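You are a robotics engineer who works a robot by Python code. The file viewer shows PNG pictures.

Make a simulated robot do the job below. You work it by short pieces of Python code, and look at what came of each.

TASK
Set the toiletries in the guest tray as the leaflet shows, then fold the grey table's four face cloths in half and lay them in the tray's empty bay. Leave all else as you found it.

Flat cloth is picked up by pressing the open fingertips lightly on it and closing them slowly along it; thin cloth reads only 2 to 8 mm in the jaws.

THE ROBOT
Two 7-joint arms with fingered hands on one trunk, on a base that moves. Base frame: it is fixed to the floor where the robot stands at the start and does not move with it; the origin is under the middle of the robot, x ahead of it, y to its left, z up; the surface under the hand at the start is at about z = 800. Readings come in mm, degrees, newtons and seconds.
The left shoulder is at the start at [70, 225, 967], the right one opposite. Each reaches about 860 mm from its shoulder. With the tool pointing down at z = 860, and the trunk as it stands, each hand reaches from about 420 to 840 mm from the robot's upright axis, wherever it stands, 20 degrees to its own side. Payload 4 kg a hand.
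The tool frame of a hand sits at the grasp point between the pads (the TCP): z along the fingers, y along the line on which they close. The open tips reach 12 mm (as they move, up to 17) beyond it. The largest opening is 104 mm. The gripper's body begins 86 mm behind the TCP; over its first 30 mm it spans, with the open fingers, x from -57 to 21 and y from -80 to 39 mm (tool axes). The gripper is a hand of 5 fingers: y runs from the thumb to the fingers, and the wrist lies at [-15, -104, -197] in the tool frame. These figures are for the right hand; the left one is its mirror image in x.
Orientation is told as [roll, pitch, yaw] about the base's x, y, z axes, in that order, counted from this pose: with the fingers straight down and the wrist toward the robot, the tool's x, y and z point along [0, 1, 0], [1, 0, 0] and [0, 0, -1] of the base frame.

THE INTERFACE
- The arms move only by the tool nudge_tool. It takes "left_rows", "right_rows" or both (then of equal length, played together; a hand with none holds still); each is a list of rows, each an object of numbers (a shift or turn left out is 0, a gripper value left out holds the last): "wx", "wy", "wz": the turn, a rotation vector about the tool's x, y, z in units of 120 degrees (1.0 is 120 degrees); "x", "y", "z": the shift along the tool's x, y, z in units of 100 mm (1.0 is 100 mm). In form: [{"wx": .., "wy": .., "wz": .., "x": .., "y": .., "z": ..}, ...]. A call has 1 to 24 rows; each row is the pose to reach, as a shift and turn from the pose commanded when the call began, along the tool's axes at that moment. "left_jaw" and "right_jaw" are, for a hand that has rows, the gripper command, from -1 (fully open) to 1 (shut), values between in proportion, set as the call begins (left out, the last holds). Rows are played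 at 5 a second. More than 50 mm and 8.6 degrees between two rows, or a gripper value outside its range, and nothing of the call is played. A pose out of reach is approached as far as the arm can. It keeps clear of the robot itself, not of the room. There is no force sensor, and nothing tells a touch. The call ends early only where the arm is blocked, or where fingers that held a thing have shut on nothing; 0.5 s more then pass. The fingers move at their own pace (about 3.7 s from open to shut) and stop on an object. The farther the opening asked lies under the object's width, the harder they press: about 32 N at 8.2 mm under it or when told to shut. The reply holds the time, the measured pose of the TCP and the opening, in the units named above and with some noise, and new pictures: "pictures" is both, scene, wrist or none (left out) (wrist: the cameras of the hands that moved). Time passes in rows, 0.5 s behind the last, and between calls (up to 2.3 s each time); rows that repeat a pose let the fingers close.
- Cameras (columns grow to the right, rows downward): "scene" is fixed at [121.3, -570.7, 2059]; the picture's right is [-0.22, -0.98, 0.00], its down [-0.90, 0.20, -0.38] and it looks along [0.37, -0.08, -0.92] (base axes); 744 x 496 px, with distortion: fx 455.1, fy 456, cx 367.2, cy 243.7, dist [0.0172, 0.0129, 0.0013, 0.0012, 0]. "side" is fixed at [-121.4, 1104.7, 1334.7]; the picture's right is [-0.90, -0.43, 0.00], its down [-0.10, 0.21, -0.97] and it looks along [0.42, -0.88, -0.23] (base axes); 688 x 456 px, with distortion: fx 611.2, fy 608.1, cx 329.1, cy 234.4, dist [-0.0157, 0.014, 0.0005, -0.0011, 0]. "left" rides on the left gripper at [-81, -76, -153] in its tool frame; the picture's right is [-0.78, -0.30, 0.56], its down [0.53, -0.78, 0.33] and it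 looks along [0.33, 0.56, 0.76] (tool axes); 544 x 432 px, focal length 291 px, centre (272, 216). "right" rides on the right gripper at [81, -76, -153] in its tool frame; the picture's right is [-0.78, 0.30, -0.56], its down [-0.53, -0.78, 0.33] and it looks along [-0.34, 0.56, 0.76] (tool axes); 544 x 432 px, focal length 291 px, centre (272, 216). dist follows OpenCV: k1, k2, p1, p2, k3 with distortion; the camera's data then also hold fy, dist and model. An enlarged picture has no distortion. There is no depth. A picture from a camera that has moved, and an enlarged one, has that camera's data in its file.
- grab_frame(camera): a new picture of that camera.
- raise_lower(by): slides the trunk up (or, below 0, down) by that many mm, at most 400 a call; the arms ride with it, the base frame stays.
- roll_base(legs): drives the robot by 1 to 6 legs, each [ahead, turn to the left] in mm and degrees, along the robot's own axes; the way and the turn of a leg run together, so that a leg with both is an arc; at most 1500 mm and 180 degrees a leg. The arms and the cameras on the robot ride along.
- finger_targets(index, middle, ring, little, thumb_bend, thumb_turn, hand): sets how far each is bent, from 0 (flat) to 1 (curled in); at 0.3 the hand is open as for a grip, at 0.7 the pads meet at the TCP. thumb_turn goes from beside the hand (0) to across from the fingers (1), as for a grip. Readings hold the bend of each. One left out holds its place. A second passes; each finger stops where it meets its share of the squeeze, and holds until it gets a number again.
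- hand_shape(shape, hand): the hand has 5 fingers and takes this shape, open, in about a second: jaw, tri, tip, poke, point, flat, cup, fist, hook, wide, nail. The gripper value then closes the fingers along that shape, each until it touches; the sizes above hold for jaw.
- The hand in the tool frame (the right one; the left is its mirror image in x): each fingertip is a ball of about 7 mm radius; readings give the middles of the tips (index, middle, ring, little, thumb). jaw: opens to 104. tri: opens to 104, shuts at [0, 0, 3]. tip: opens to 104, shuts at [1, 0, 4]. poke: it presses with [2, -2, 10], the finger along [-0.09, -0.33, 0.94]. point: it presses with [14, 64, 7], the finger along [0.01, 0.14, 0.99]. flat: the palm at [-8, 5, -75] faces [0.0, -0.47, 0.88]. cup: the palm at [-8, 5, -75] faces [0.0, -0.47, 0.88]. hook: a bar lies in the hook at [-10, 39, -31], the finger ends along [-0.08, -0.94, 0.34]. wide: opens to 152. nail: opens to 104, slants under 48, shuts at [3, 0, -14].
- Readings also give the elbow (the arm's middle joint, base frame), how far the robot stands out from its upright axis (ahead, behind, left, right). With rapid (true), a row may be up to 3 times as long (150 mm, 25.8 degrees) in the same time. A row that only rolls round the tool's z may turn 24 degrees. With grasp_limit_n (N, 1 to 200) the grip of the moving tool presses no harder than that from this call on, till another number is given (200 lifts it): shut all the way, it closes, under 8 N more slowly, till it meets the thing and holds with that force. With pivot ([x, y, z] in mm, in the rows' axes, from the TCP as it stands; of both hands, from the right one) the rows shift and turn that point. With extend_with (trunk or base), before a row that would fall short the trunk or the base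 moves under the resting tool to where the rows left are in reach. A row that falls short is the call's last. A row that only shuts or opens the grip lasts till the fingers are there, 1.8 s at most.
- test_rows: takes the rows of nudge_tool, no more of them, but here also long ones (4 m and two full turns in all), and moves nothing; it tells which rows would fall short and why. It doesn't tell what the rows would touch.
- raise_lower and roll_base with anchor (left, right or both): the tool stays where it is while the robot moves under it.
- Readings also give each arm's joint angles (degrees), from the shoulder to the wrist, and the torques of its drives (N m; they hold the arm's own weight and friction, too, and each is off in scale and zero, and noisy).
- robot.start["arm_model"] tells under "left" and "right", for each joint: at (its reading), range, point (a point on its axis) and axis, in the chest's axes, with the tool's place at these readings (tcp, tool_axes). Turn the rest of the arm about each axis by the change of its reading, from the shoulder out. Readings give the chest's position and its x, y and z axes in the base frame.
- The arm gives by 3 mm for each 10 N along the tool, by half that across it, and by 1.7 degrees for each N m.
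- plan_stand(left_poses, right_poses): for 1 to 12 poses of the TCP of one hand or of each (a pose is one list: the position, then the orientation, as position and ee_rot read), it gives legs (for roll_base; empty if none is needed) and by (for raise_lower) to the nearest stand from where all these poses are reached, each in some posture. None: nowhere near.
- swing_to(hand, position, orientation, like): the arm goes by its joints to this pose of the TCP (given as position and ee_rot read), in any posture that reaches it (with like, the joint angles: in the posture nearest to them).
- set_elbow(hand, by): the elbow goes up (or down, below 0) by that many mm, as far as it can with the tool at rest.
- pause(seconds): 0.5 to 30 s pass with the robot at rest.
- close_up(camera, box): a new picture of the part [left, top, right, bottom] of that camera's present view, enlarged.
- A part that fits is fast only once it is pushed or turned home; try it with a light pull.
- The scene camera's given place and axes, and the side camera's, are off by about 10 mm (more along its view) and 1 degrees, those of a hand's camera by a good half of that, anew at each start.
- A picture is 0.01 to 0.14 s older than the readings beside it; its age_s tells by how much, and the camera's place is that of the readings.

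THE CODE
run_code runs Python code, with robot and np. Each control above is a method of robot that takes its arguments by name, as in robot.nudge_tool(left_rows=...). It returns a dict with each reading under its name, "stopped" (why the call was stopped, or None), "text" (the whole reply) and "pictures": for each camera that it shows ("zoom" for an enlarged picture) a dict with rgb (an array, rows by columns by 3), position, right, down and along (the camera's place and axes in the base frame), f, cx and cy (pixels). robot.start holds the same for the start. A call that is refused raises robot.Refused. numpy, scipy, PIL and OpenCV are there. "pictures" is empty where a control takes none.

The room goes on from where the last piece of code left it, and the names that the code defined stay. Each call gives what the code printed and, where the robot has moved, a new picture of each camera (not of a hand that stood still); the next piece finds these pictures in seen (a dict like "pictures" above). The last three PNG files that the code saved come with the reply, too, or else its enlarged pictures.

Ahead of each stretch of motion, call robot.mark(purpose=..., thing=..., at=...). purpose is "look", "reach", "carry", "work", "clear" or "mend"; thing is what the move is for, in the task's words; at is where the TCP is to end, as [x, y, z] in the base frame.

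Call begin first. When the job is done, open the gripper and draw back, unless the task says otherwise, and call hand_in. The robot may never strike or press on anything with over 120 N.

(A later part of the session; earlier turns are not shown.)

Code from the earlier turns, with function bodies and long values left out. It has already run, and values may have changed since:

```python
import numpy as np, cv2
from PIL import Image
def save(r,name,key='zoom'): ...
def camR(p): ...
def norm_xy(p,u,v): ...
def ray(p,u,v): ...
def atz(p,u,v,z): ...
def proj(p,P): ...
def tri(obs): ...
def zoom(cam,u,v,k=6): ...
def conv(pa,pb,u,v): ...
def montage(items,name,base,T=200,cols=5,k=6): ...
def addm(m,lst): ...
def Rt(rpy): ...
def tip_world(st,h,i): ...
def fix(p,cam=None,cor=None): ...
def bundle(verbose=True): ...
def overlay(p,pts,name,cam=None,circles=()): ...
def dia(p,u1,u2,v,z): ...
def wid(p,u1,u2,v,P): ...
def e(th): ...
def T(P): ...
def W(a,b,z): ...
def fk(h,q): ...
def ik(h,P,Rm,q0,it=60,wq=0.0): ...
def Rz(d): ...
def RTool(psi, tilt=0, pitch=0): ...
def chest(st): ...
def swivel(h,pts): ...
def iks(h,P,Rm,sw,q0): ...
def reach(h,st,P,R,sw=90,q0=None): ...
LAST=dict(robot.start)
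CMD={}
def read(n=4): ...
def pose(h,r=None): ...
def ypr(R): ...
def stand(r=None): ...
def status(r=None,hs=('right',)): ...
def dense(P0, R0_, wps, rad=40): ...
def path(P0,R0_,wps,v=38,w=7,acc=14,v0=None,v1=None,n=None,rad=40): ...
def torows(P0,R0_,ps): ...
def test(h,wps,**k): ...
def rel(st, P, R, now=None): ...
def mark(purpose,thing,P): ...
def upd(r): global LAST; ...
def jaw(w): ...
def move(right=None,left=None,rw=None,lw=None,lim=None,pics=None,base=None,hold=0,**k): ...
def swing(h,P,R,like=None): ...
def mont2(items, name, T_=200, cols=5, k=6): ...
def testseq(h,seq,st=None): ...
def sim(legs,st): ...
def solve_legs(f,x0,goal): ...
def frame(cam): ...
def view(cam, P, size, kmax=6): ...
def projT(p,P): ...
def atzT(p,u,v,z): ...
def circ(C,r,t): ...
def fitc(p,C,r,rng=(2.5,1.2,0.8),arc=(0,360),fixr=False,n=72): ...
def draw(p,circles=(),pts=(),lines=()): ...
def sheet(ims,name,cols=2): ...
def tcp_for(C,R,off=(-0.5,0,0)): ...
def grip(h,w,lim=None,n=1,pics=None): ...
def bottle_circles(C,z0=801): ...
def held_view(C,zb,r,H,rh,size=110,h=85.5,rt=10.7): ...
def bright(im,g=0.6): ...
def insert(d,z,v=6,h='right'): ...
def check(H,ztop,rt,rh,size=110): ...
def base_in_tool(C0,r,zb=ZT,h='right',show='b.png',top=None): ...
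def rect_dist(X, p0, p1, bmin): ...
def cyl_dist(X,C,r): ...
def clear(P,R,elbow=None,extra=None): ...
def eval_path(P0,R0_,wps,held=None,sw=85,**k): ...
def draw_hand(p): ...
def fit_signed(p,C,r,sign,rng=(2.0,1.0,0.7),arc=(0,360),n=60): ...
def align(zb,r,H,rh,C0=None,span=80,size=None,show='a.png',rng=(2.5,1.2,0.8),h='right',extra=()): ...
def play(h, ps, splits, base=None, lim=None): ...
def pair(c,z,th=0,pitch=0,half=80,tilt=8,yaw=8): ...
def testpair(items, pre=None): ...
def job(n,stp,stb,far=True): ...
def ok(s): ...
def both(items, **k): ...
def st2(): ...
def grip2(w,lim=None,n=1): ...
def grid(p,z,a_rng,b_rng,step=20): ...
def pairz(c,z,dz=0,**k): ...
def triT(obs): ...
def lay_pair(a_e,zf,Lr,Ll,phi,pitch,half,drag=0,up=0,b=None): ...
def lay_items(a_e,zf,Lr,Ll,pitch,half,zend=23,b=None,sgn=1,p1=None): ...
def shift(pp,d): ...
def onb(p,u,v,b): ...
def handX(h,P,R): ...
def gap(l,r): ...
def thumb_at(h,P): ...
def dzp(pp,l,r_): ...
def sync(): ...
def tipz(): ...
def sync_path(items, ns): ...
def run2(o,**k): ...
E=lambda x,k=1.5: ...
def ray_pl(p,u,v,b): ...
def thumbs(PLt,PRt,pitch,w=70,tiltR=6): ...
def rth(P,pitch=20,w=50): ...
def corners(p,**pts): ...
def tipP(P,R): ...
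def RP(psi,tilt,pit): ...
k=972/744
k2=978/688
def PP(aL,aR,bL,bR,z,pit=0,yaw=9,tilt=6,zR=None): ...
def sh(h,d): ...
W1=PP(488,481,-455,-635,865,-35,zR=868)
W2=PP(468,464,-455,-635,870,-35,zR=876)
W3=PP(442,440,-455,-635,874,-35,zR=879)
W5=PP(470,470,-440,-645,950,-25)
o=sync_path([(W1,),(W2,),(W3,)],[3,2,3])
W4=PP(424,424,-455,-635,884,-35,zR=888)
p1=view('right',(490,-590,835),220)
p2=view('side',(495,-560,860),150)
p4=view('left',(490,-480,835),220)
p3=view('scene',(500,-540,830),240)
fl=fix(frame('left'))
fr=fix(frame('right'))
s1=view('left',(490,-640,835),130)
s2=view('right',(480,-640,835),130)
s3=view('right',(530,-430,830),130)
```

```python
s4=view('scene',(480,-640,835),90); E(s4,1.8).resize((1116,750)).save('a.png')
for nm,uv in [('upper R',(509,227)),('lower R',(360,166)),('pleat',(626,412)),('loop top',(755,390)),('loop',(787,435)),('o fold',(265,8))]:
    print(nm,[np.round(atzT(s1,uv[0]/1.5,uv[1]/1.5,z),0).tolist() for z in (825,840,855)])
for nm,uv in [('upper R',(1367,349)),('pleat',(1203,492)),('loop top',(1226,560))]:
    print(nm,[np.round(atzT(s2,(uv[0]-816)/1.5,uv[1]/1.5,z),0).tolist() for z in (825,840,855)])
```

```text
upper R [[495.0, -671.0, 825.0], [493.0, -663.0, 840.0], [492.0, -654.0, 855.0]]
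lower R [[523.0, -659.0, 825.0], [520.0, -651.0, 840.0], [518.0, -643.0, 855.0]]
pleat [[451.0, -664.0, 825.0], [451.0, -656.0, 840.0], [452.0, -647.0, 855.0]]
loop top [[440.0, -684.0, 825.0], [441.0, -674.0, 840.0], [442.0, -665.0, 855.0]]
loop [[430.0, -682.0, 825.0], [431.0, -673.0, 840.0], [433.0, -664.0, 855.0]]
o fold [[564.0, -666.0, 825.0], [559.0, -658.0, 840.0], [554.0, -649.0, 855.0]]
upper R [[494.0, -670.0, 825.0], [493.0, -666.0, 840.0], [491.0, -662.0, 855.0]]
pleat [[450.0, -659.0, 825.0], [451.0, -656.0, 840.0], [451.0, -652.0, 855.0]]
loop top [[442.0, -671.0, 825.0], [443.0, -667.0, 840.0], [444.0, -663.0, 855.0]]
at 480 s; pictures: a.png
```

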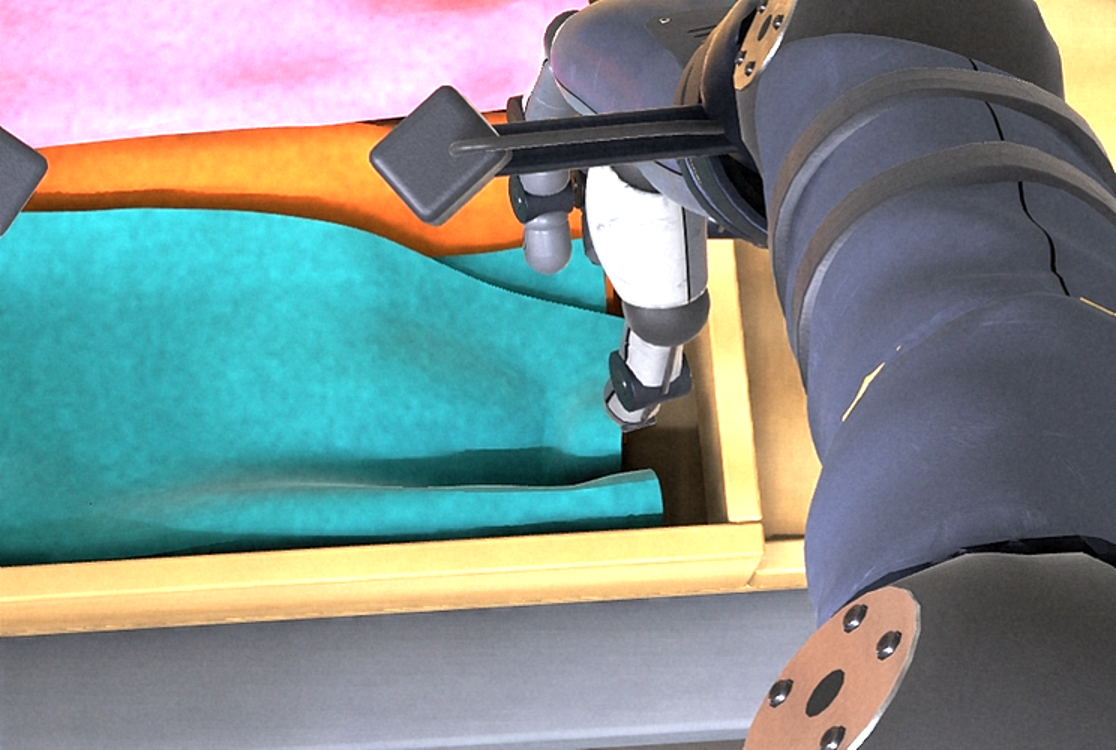

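```python
Rr=RTool(8,3,0)
seq=[((476,-643,880),Rr),((476,-643,844),Rr),((492,-643,838),Rr),((512,-642,833),Rr)]
print([round(gap(CMD['left'],(np.array(p,float),R_)),0) for p,R_ in seq])
testseq('right',seq)
mark('mend','teal face cloth',(512,-642,833))
r=move(right=[(np.array(seq[0][0],float),Rr)],rw=0,lim=10,base=dict(CMD),n=8)
o=sync_path([({'left':CMD['left'],'right':(np.array(p,float),R_)},) for p,R_ in seq[1:]],[3,2,3])
r=upd(robot.nudge_tool(right_rows=torows(*CMD['right'],o['right']))); CMD['right']=o['right'][-1]; tipz()
p1=view('right',(490,-630,835),150); p4=view('left',(490,-620,835),170); p3=view('scene',(500,-540,830),240)
sheet([E(p4,1.7).resize((816,648)),E(p1,1.7).resize((816,648))],'a.png'); E(p3,1.4).resize((972,648)).save('b.png')
```

```text
[np.float64(112.0), np.float64(131.0), np.float64(125.0), np.float64(119.0)]
every row is in reach
left tip centres [[491.1, -452.6, 937.1], [492.7, -435.4, 933.1], [443.8, -436.7, 958.5]]
right tip centres [[509.7, -632.5, 831.1], [511.3, -650.5, 829.7], [504.7, -642.7, 830.4]]
at 484 s; pictures: scene, right, side, a.png, b.png
```

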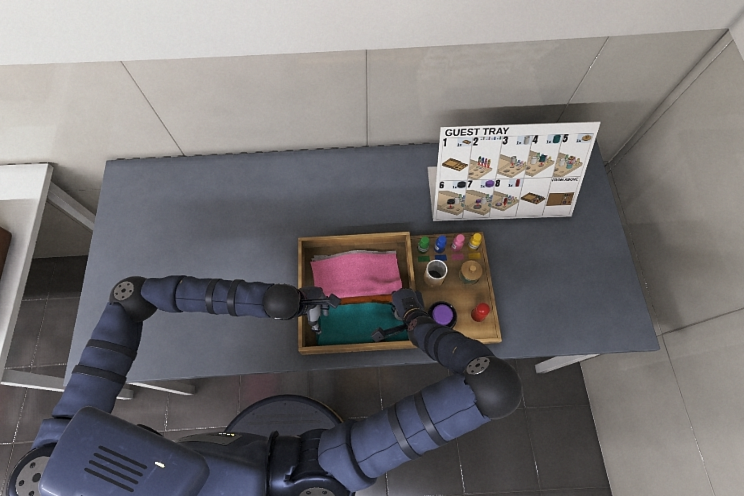

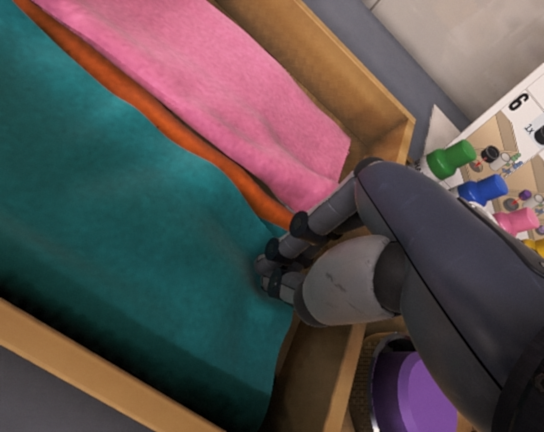

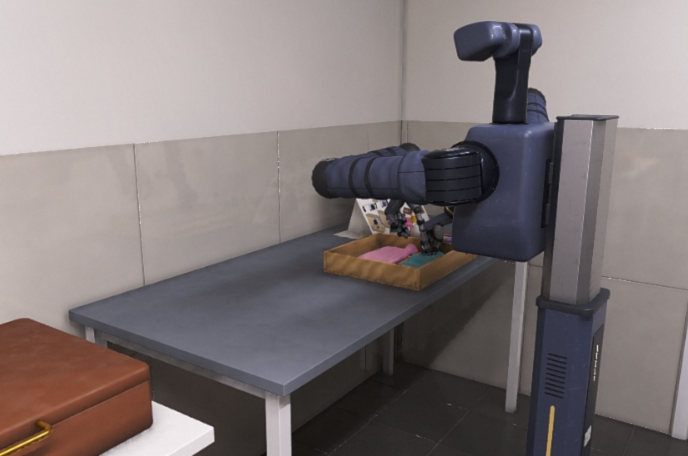

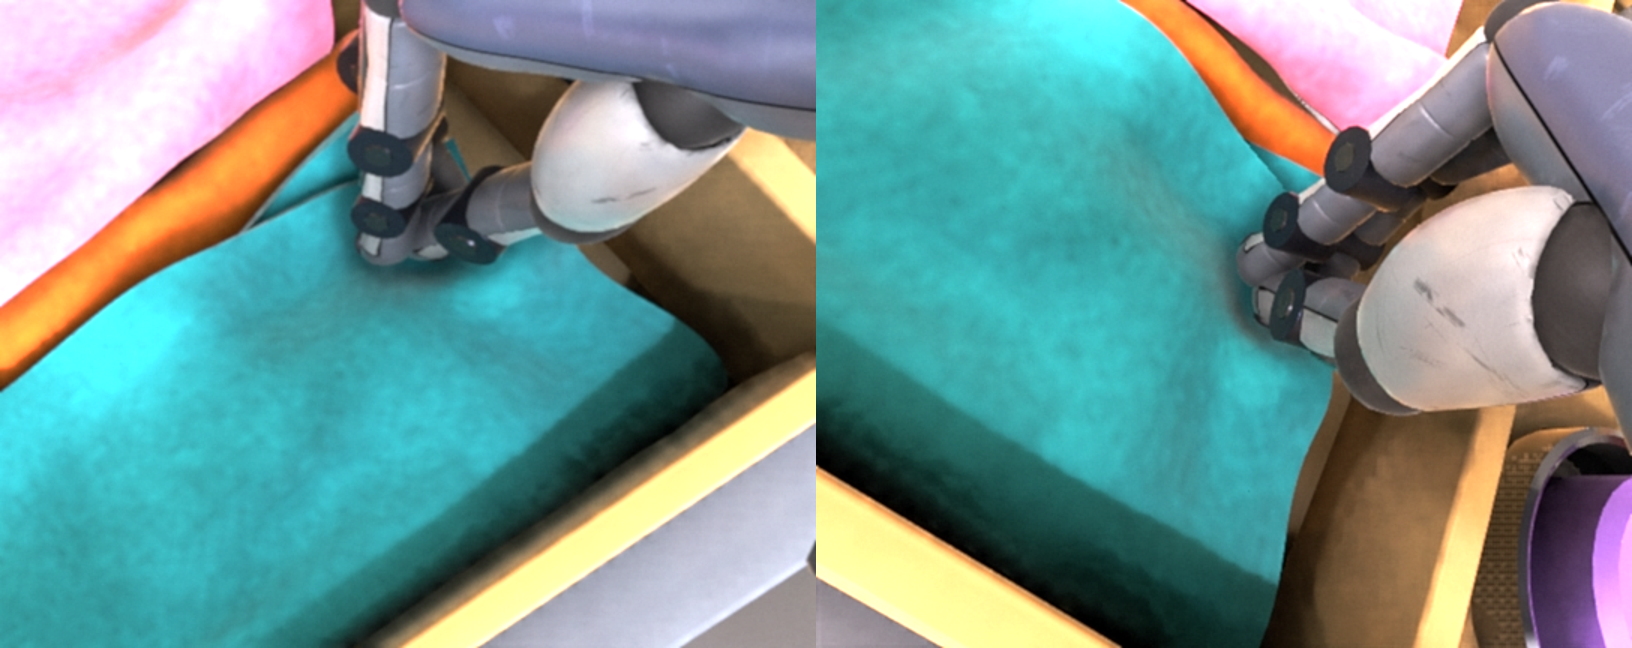

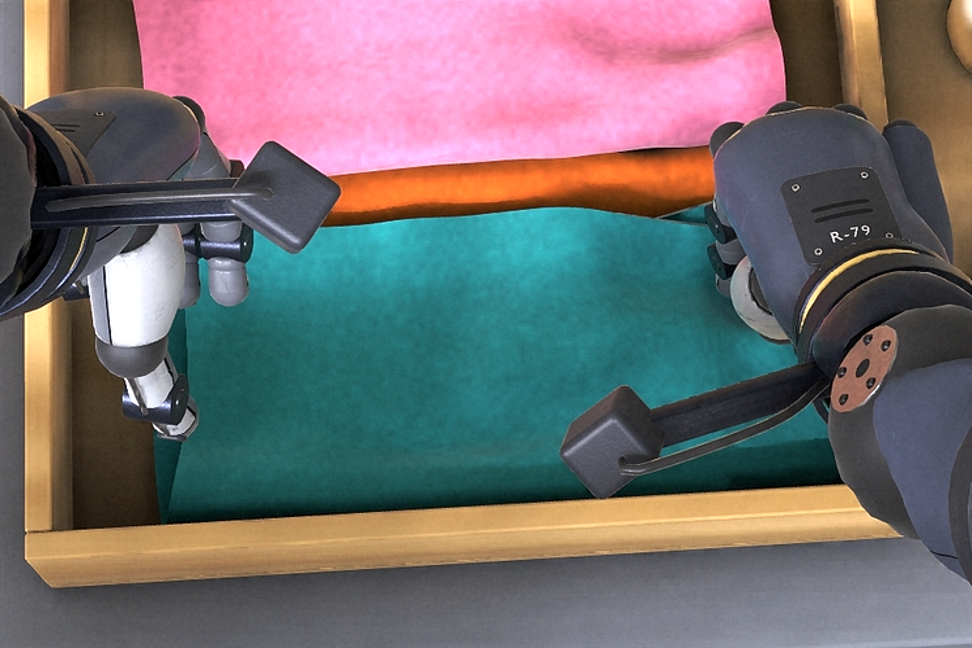

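```python
mark('mend','teal face cloth',(526,-641,833))
r=move(right=[(np.array([526,-641,833.]),Rr)],base=dict(CMD),n=3)
mark('clear','teal face cloth',(480,-680,960))
r=move(right=[(np.array([525,-641,880.]),Rr,20),(np.array([505,-655,930.]),RTool(40,3,0),20),(np.array([470,-665,945.]),RTool(80,3,0))],base=dict(CMD),v=90)
p1=view('right',(500,-655,830),150); p4=view('left',(500,-600,835),220); p3=view('scene',(560,-540,830),330); p2=view('side',(520,-560,850),150)
sheet([E(p4,1.7).resize((952,756)),E(p1,2.0).resize((952,756))],'a.png'); sheet([E(p3,1.3).resize((972,648)),E(p2,1.3).resize((978,648))],'b.png')
```

```text
at 488 s; pictures: scene, right, side, a.png, b.png
```

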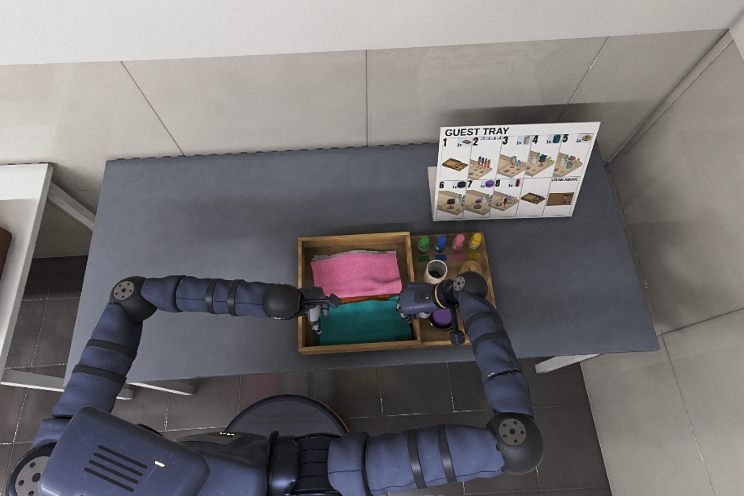

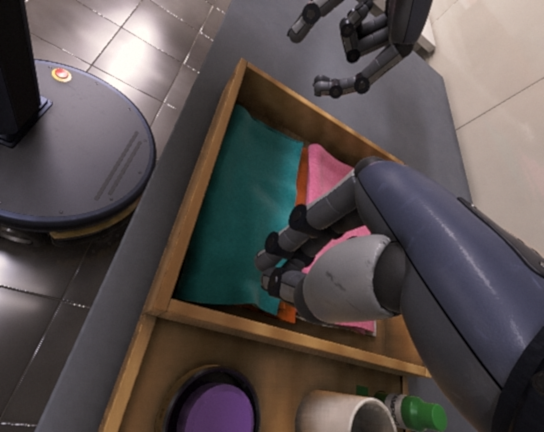

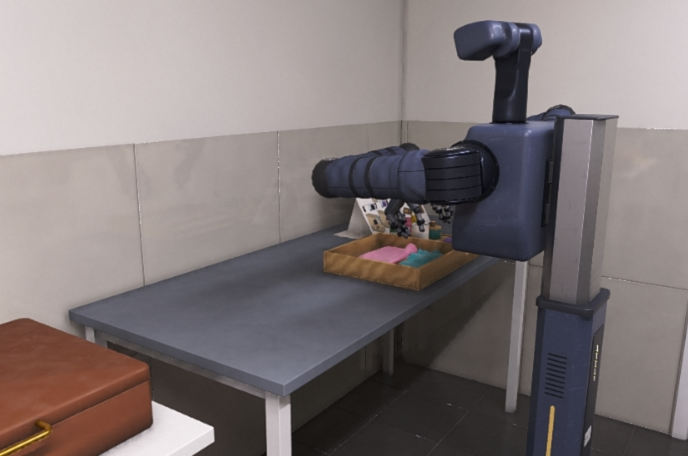

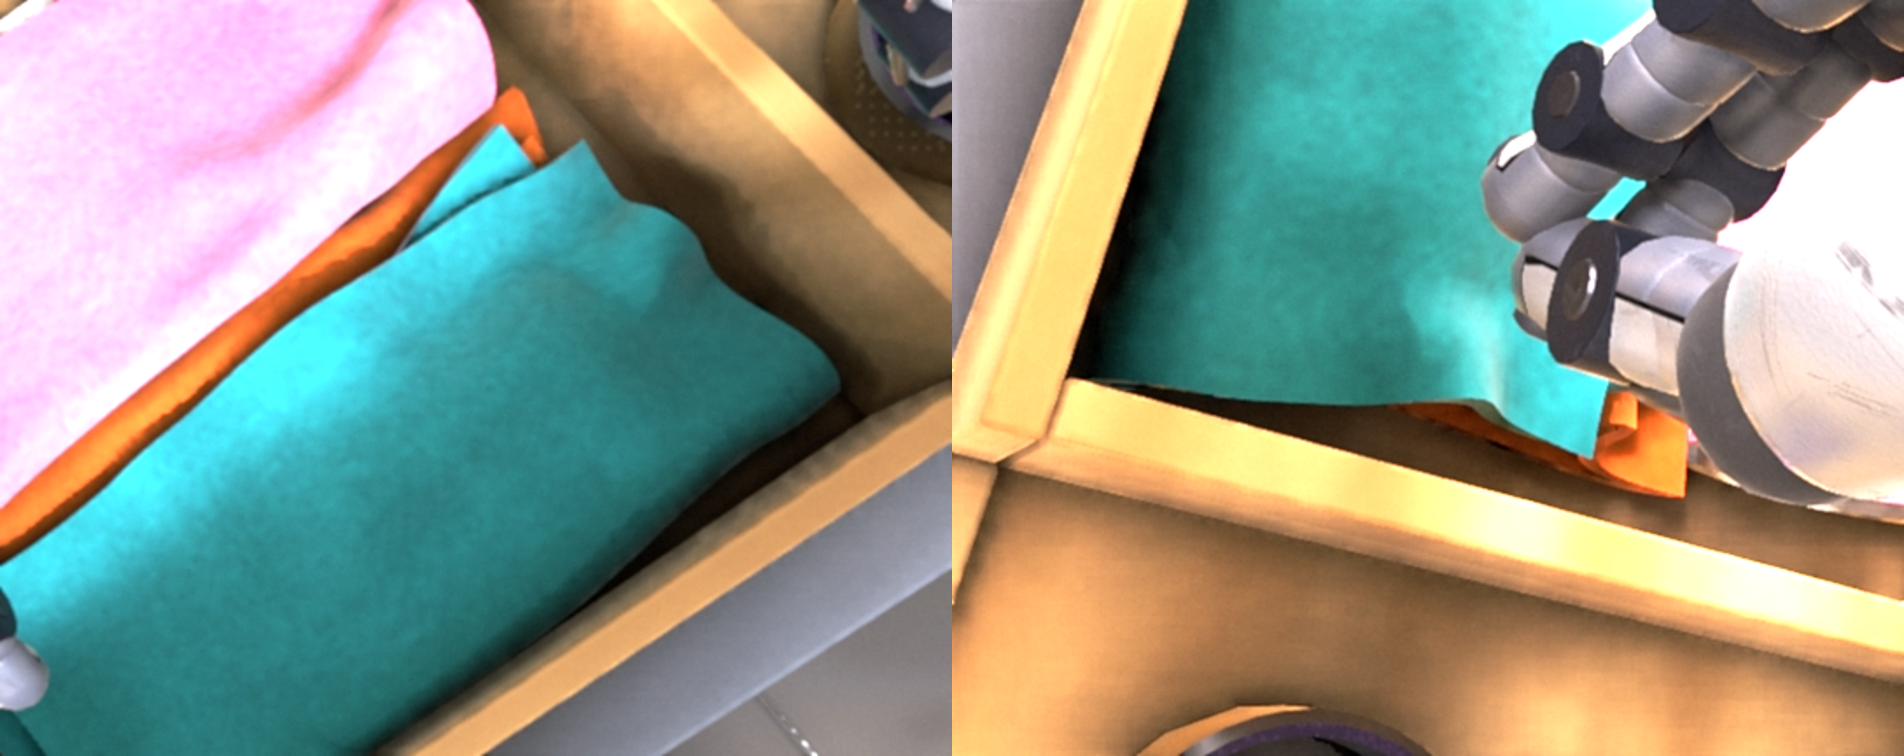

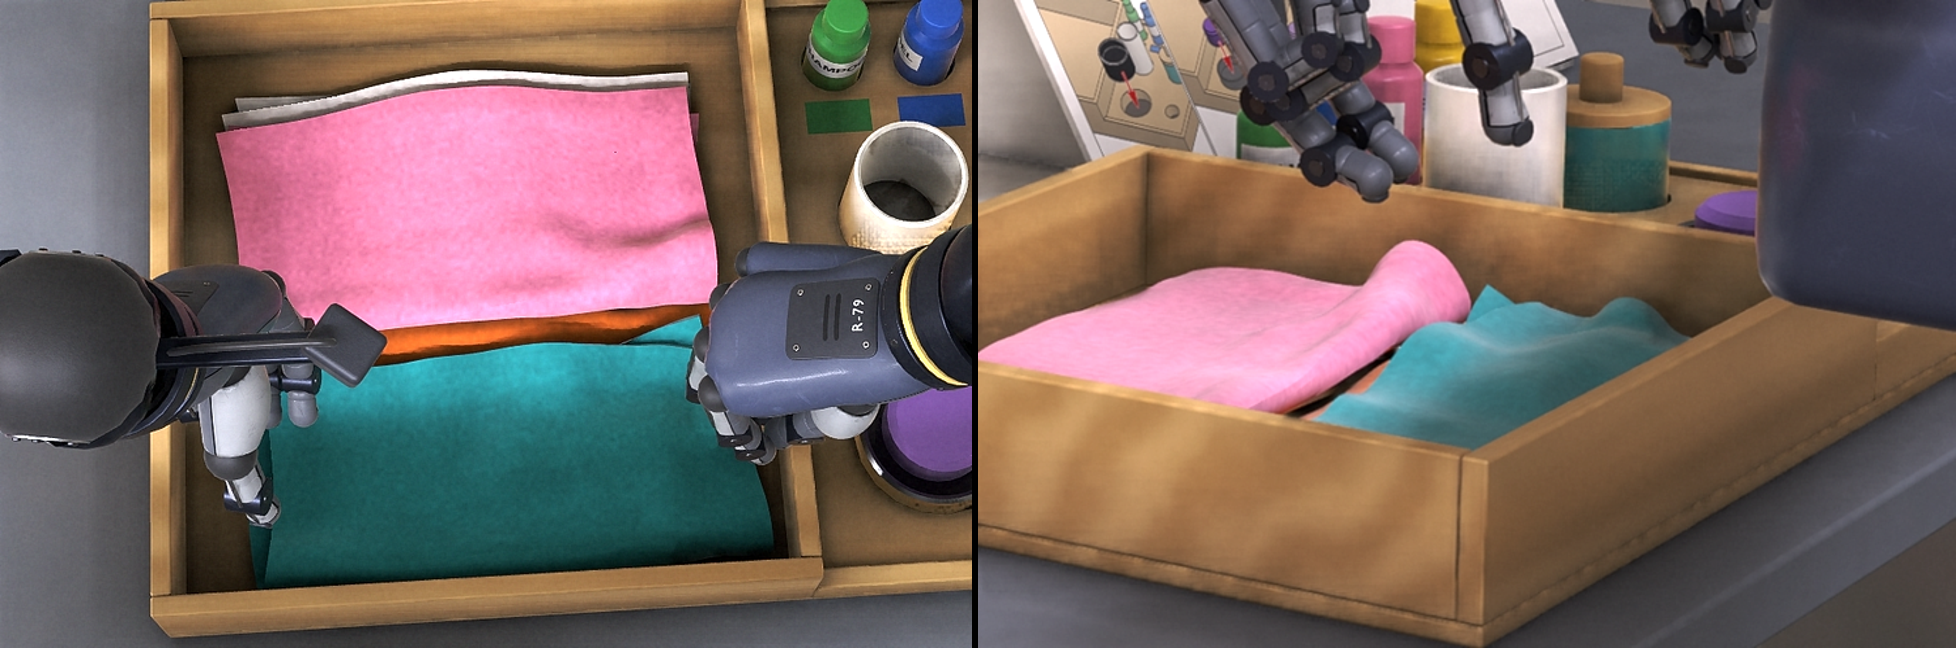

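```python
q1=view('right',(535,-660,825),70); q2=view('right',(465,-660,815),70); q3=view('left',(545,-655,830),80); q4=view('scene',(680,-540,825),200)
sheet([E(q2,3.5).resize((952,756),Image.LANCZOS),E(q1,2.2).resize((952,756),Image.LANCZOS)],'a.png'); E(q3,1.5).resize((816,648)).save('b.png')
s=952/544
print('teal upper R',triT([(p4,584/s,138/s),(p1,(1594-952)/s,458/s)]),'lower R',triT([(p4,499/s,124/s),(p3,700/k,315/k)]))
for nm,uv,z in [('pink top L',(217,133),822),('white top L',(221,116),815),('white bot L',(235,99),811),('pink top R',(687,86),822),('pink bot R',(698,113),818),('white R',(688,73),813),('teal fold R',(775,545),822),('teal fold L',(262,588),815)]:
    print(nm,np.round(atzT(p3,uv[0]/k,uv[1]/k,z),1))
```

```text
teal upper R (array([ 538. , -662.6,  836. ]), [1.0, 1.0]) lower R (array([ 557.6, -647.6,  838.8]), [0.6, 0.6])
pink top L [ 677.4 -402.9  822. ]
white top L [ 689.5 -404.3  815. ]
white bot L [ 700.3 -411.5  811. ]
pink top R [ 688.7 -652.8  822. ]
pink bot R [ 674.6 -657.7  818. ]
white R [ 699.6 -654.7  813. ]
teal fold R [ 443.5 -676.   822. ]
teal fold L [ 438.9 -421.6  815. ]
at 488 s; pictures: a.png, b.png
```

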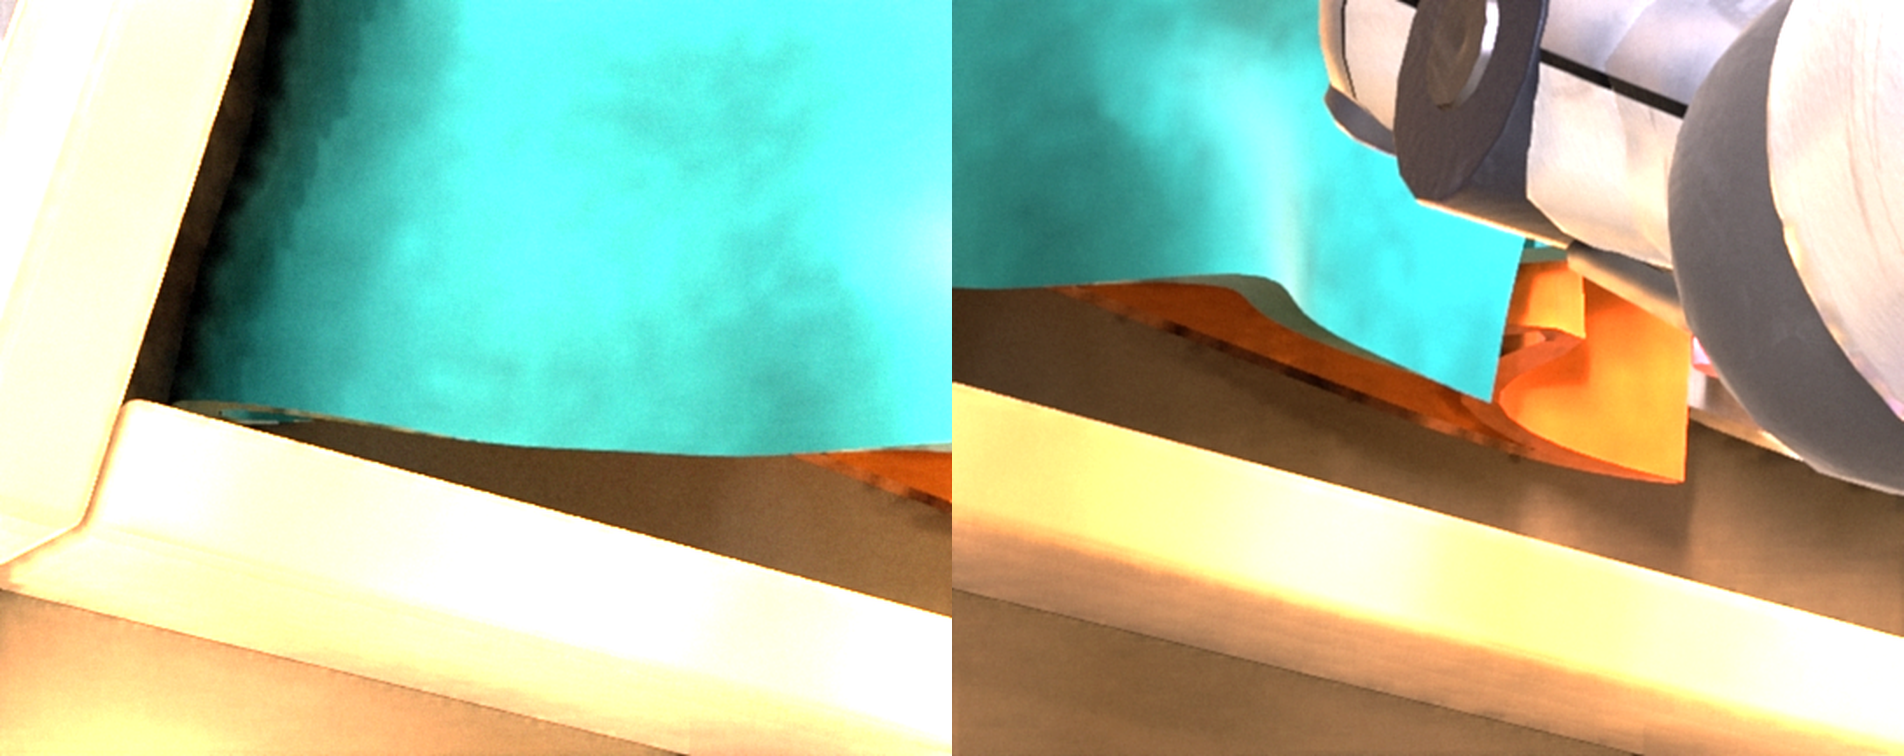

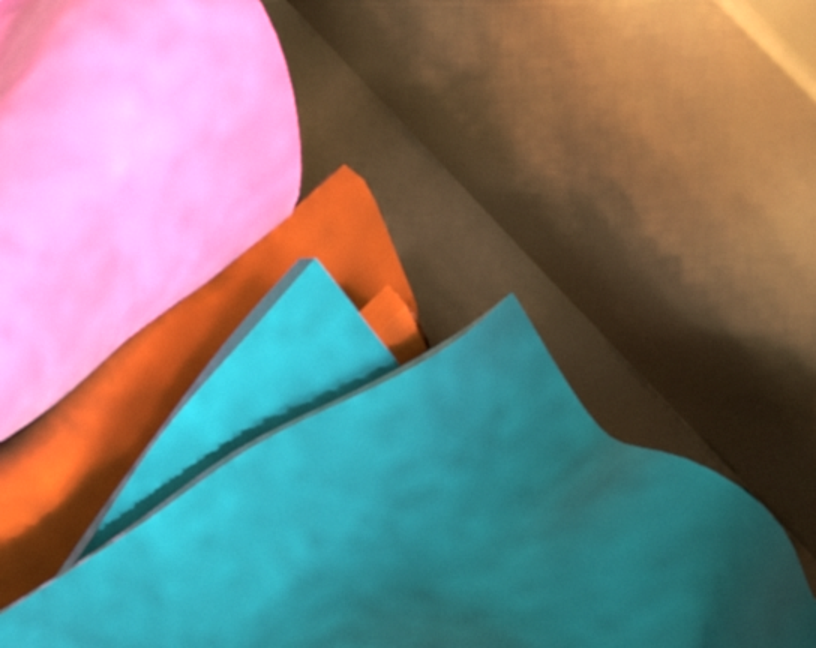

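```python
Lq=(np.array([560,-385,965.]),RTool(-80,-3,0)); Rq=(np.array([440,-700,1030.]),RTool(70,3,0))
testseq('left',[((510,-415,960),RTool(-45,-5,-12)),Lq]); testseq('right',[Rq])
mark('clear','face cloths',(560,-385,965))
r=move(left=[(np.array([510,-415,960.]),RTool(-45,-5,-12),20),Lq],right=[Rq],lw=104,rw=104,base=dict(CMD),v=100)
p4=view('left',(640,-410,825),150); p5=view('left',(490,-415,825),170); p1=view('right',(520,-660,825),220); p3=view('scene',(575,-640,830),480)
sheet([E(p4,1.7).resize((952,756)),E(p5,2.0).resize((952,756))],'a.png'); E(p1,1.9).resize((952,756)).save('b.png'); E(p3,1.2).resize((1488,1000),Image.LANCZOS).save('c.png')
```

```text
every row is in reach
every row is in reach
at 493 s; pictures: scene, right, left, side, a.png, b.png, c.png
```

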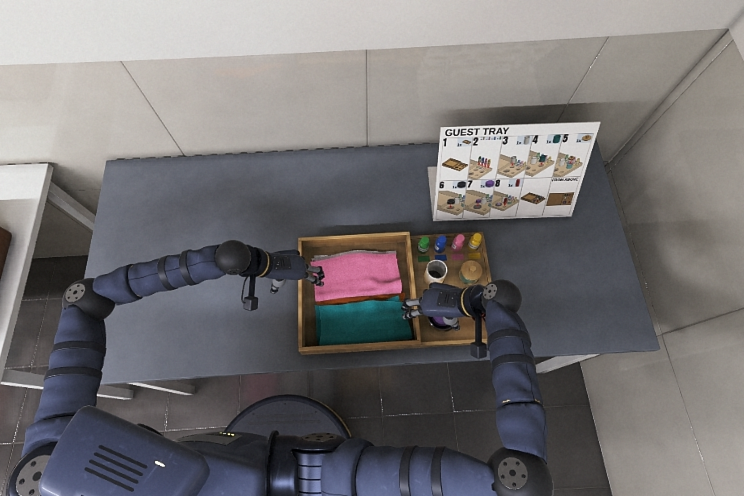

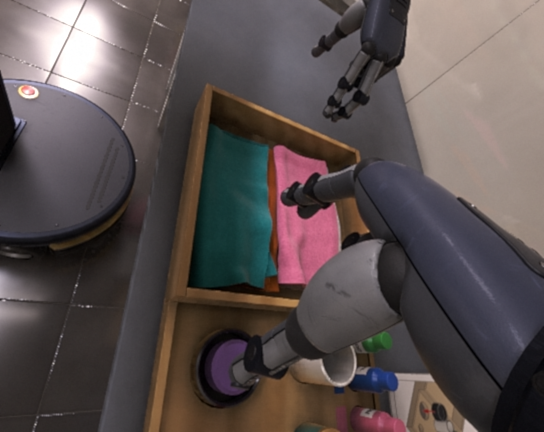

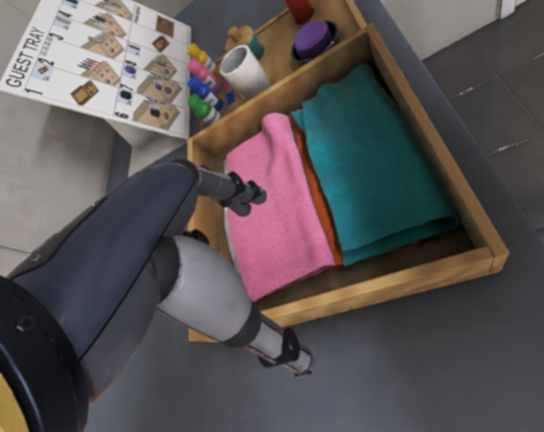

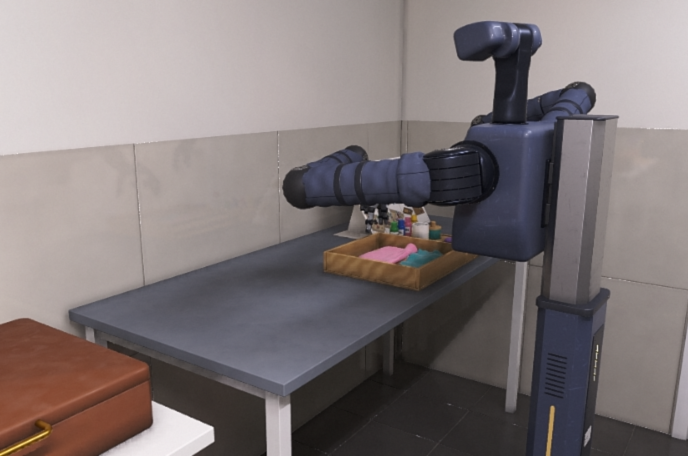

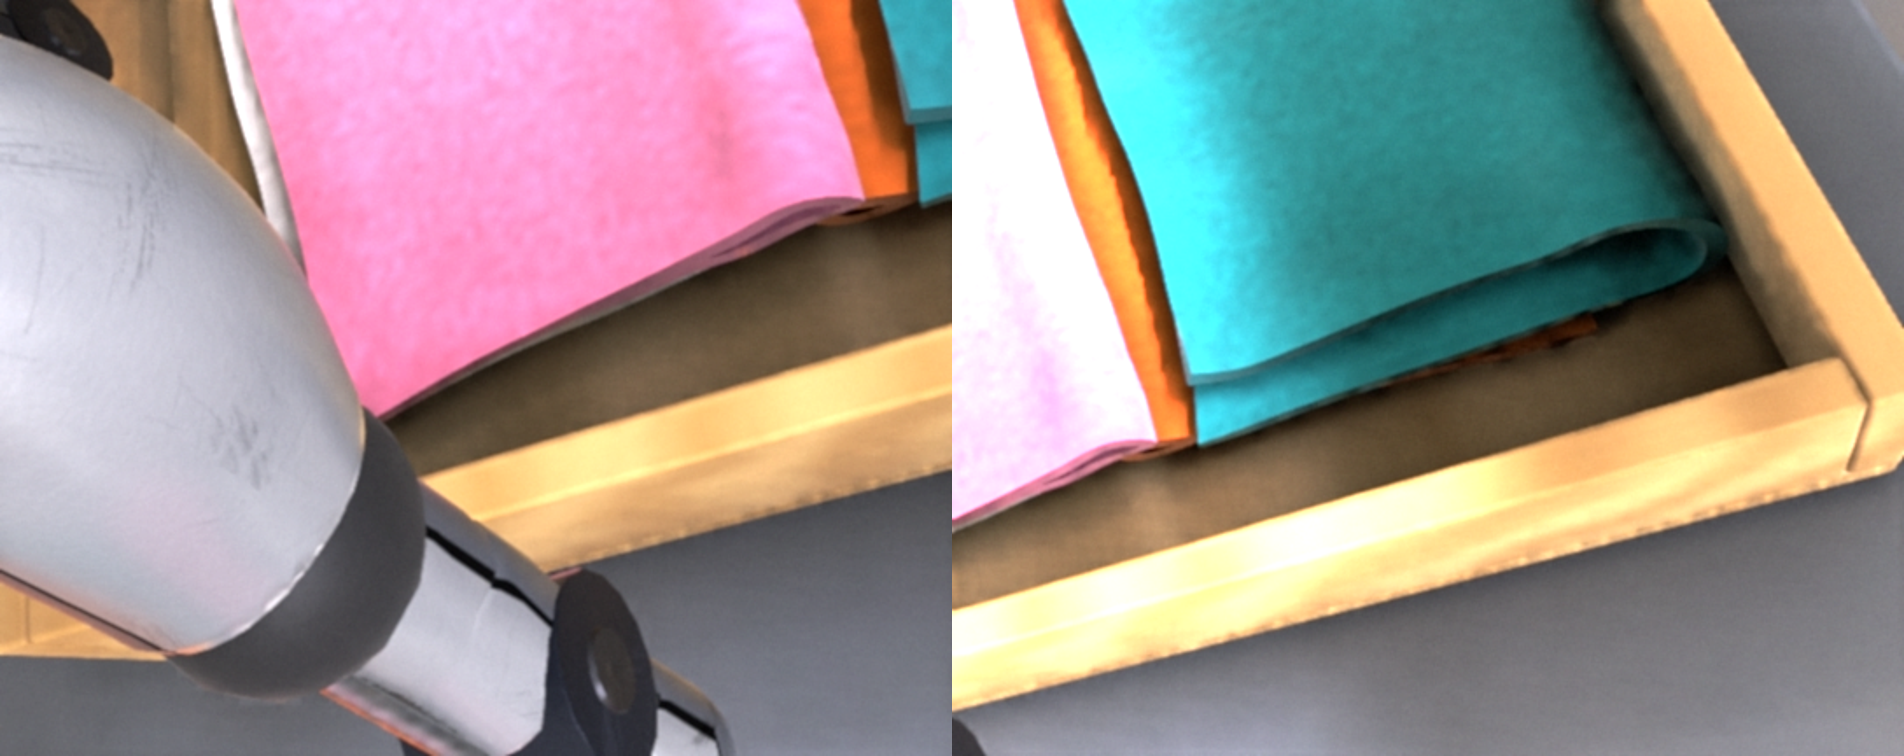

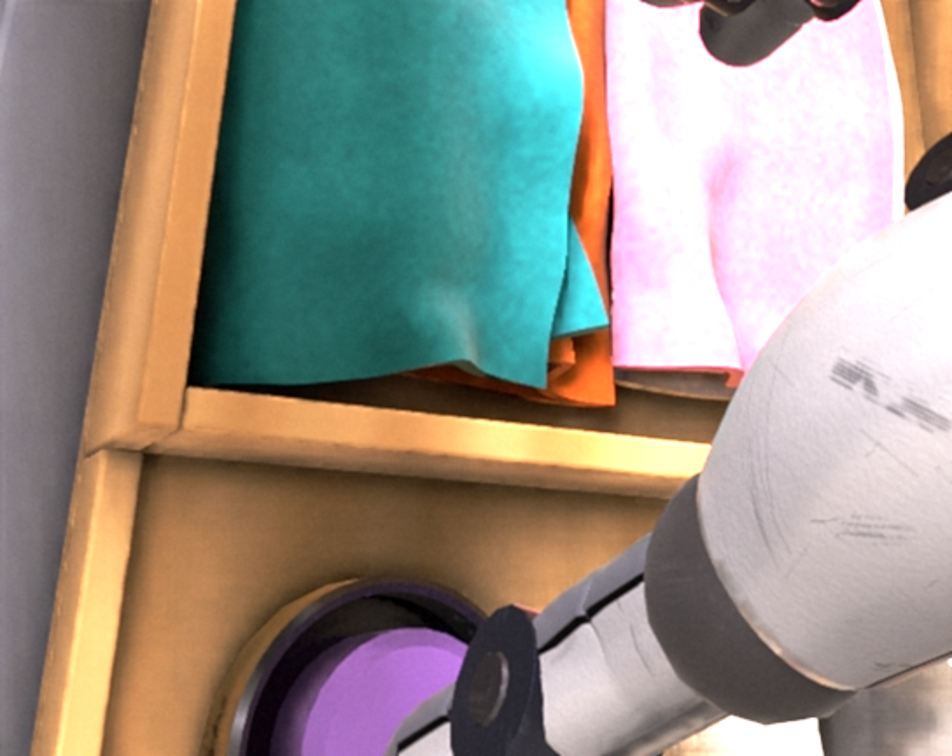

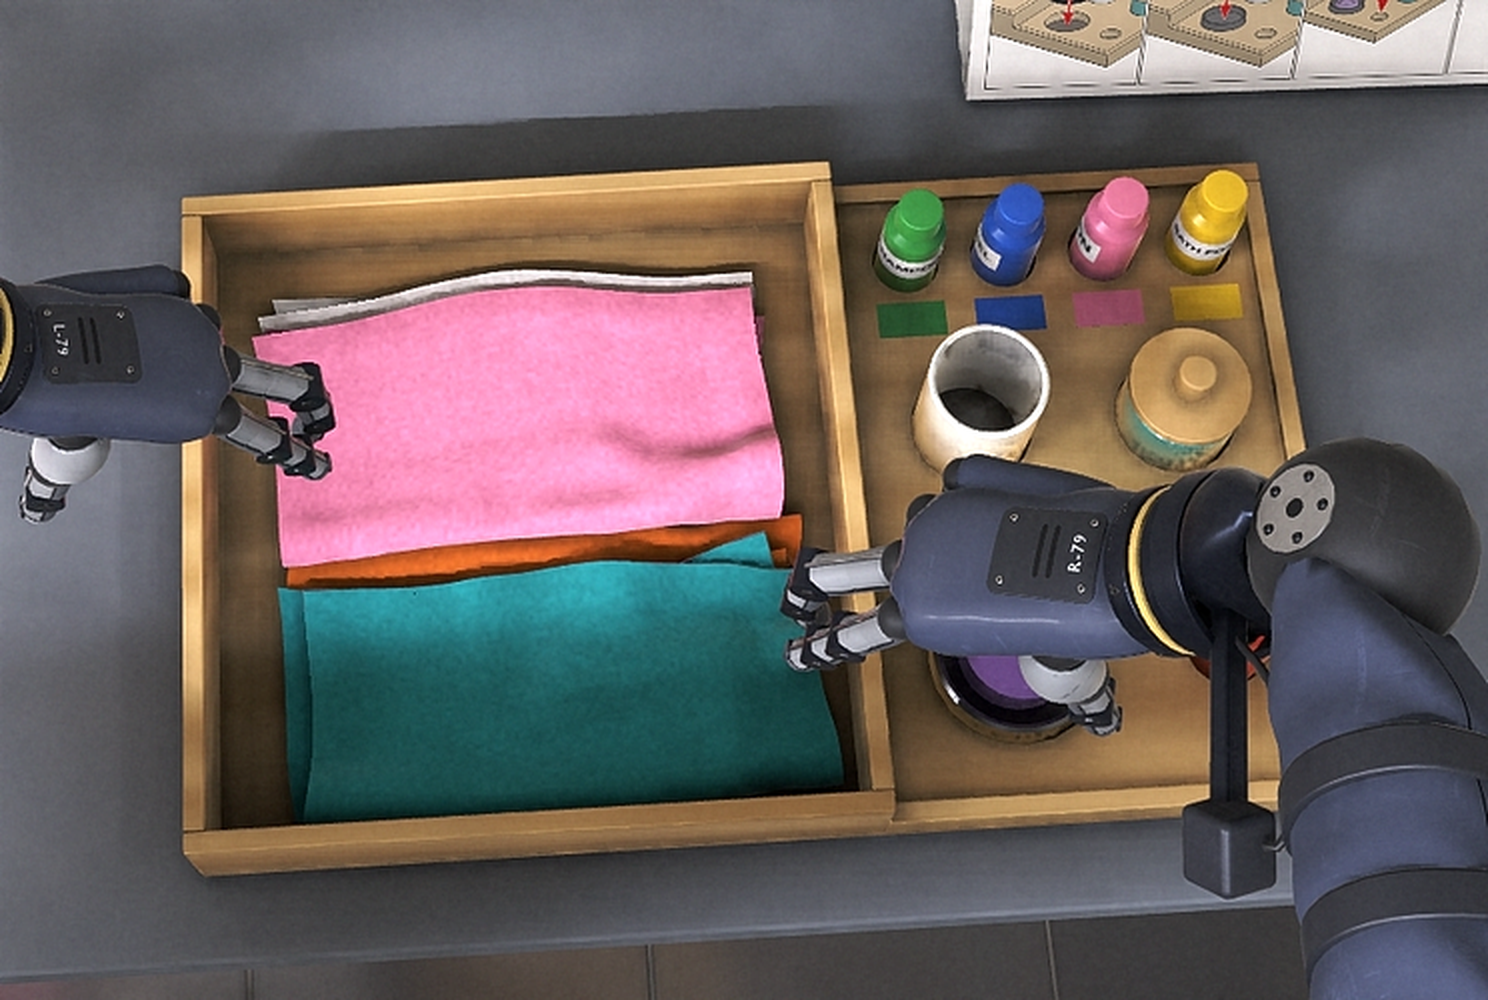

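```python
Lq=(np.array([450,-290,1020.]),RTool(-70,-3,0)); Rq=(np.array([345,-720,1040.]),RTool(60,3,0))
a=robot.test_rows(left_rows=torows(*pose('left'),[Lq]),right_rows=torows(*pose('right'),[Rq]))['text'].split('\n')[0]; print(a[:300])
if a.startswith('every row is in reach'):
    mark('clear','guest tray',(345,-720,1040))
    r=move(left=[Lq],right=[Rq],base=dict(CMD),v=120)
p3=view('scene',(640,-690,830),620); E(p3,1.15).resize((1488,1000),Image.LANCZOS).save('a.png')
p2=view('side',(590,-700,860),260); E(p2,1.2).resize((1376,912),Image.LANCZOS).save('b.png')
p5=view('scene',(900,-930,900),330); E(p5,1.0).resize((1488,1000),Image.LANCZOS).save('c.png')
print(LAST['left_width'],LAST['right_width'],pose('left')[0],pose('right')[0])
```

```text
every row is in reach
97.7 103.5 [ 450.4 -290.1 1020. ] [ 344.4 -719.6 1040. ]
at 499 s; pictures: scene, right, left, side, a.png, b.png, c.png
```

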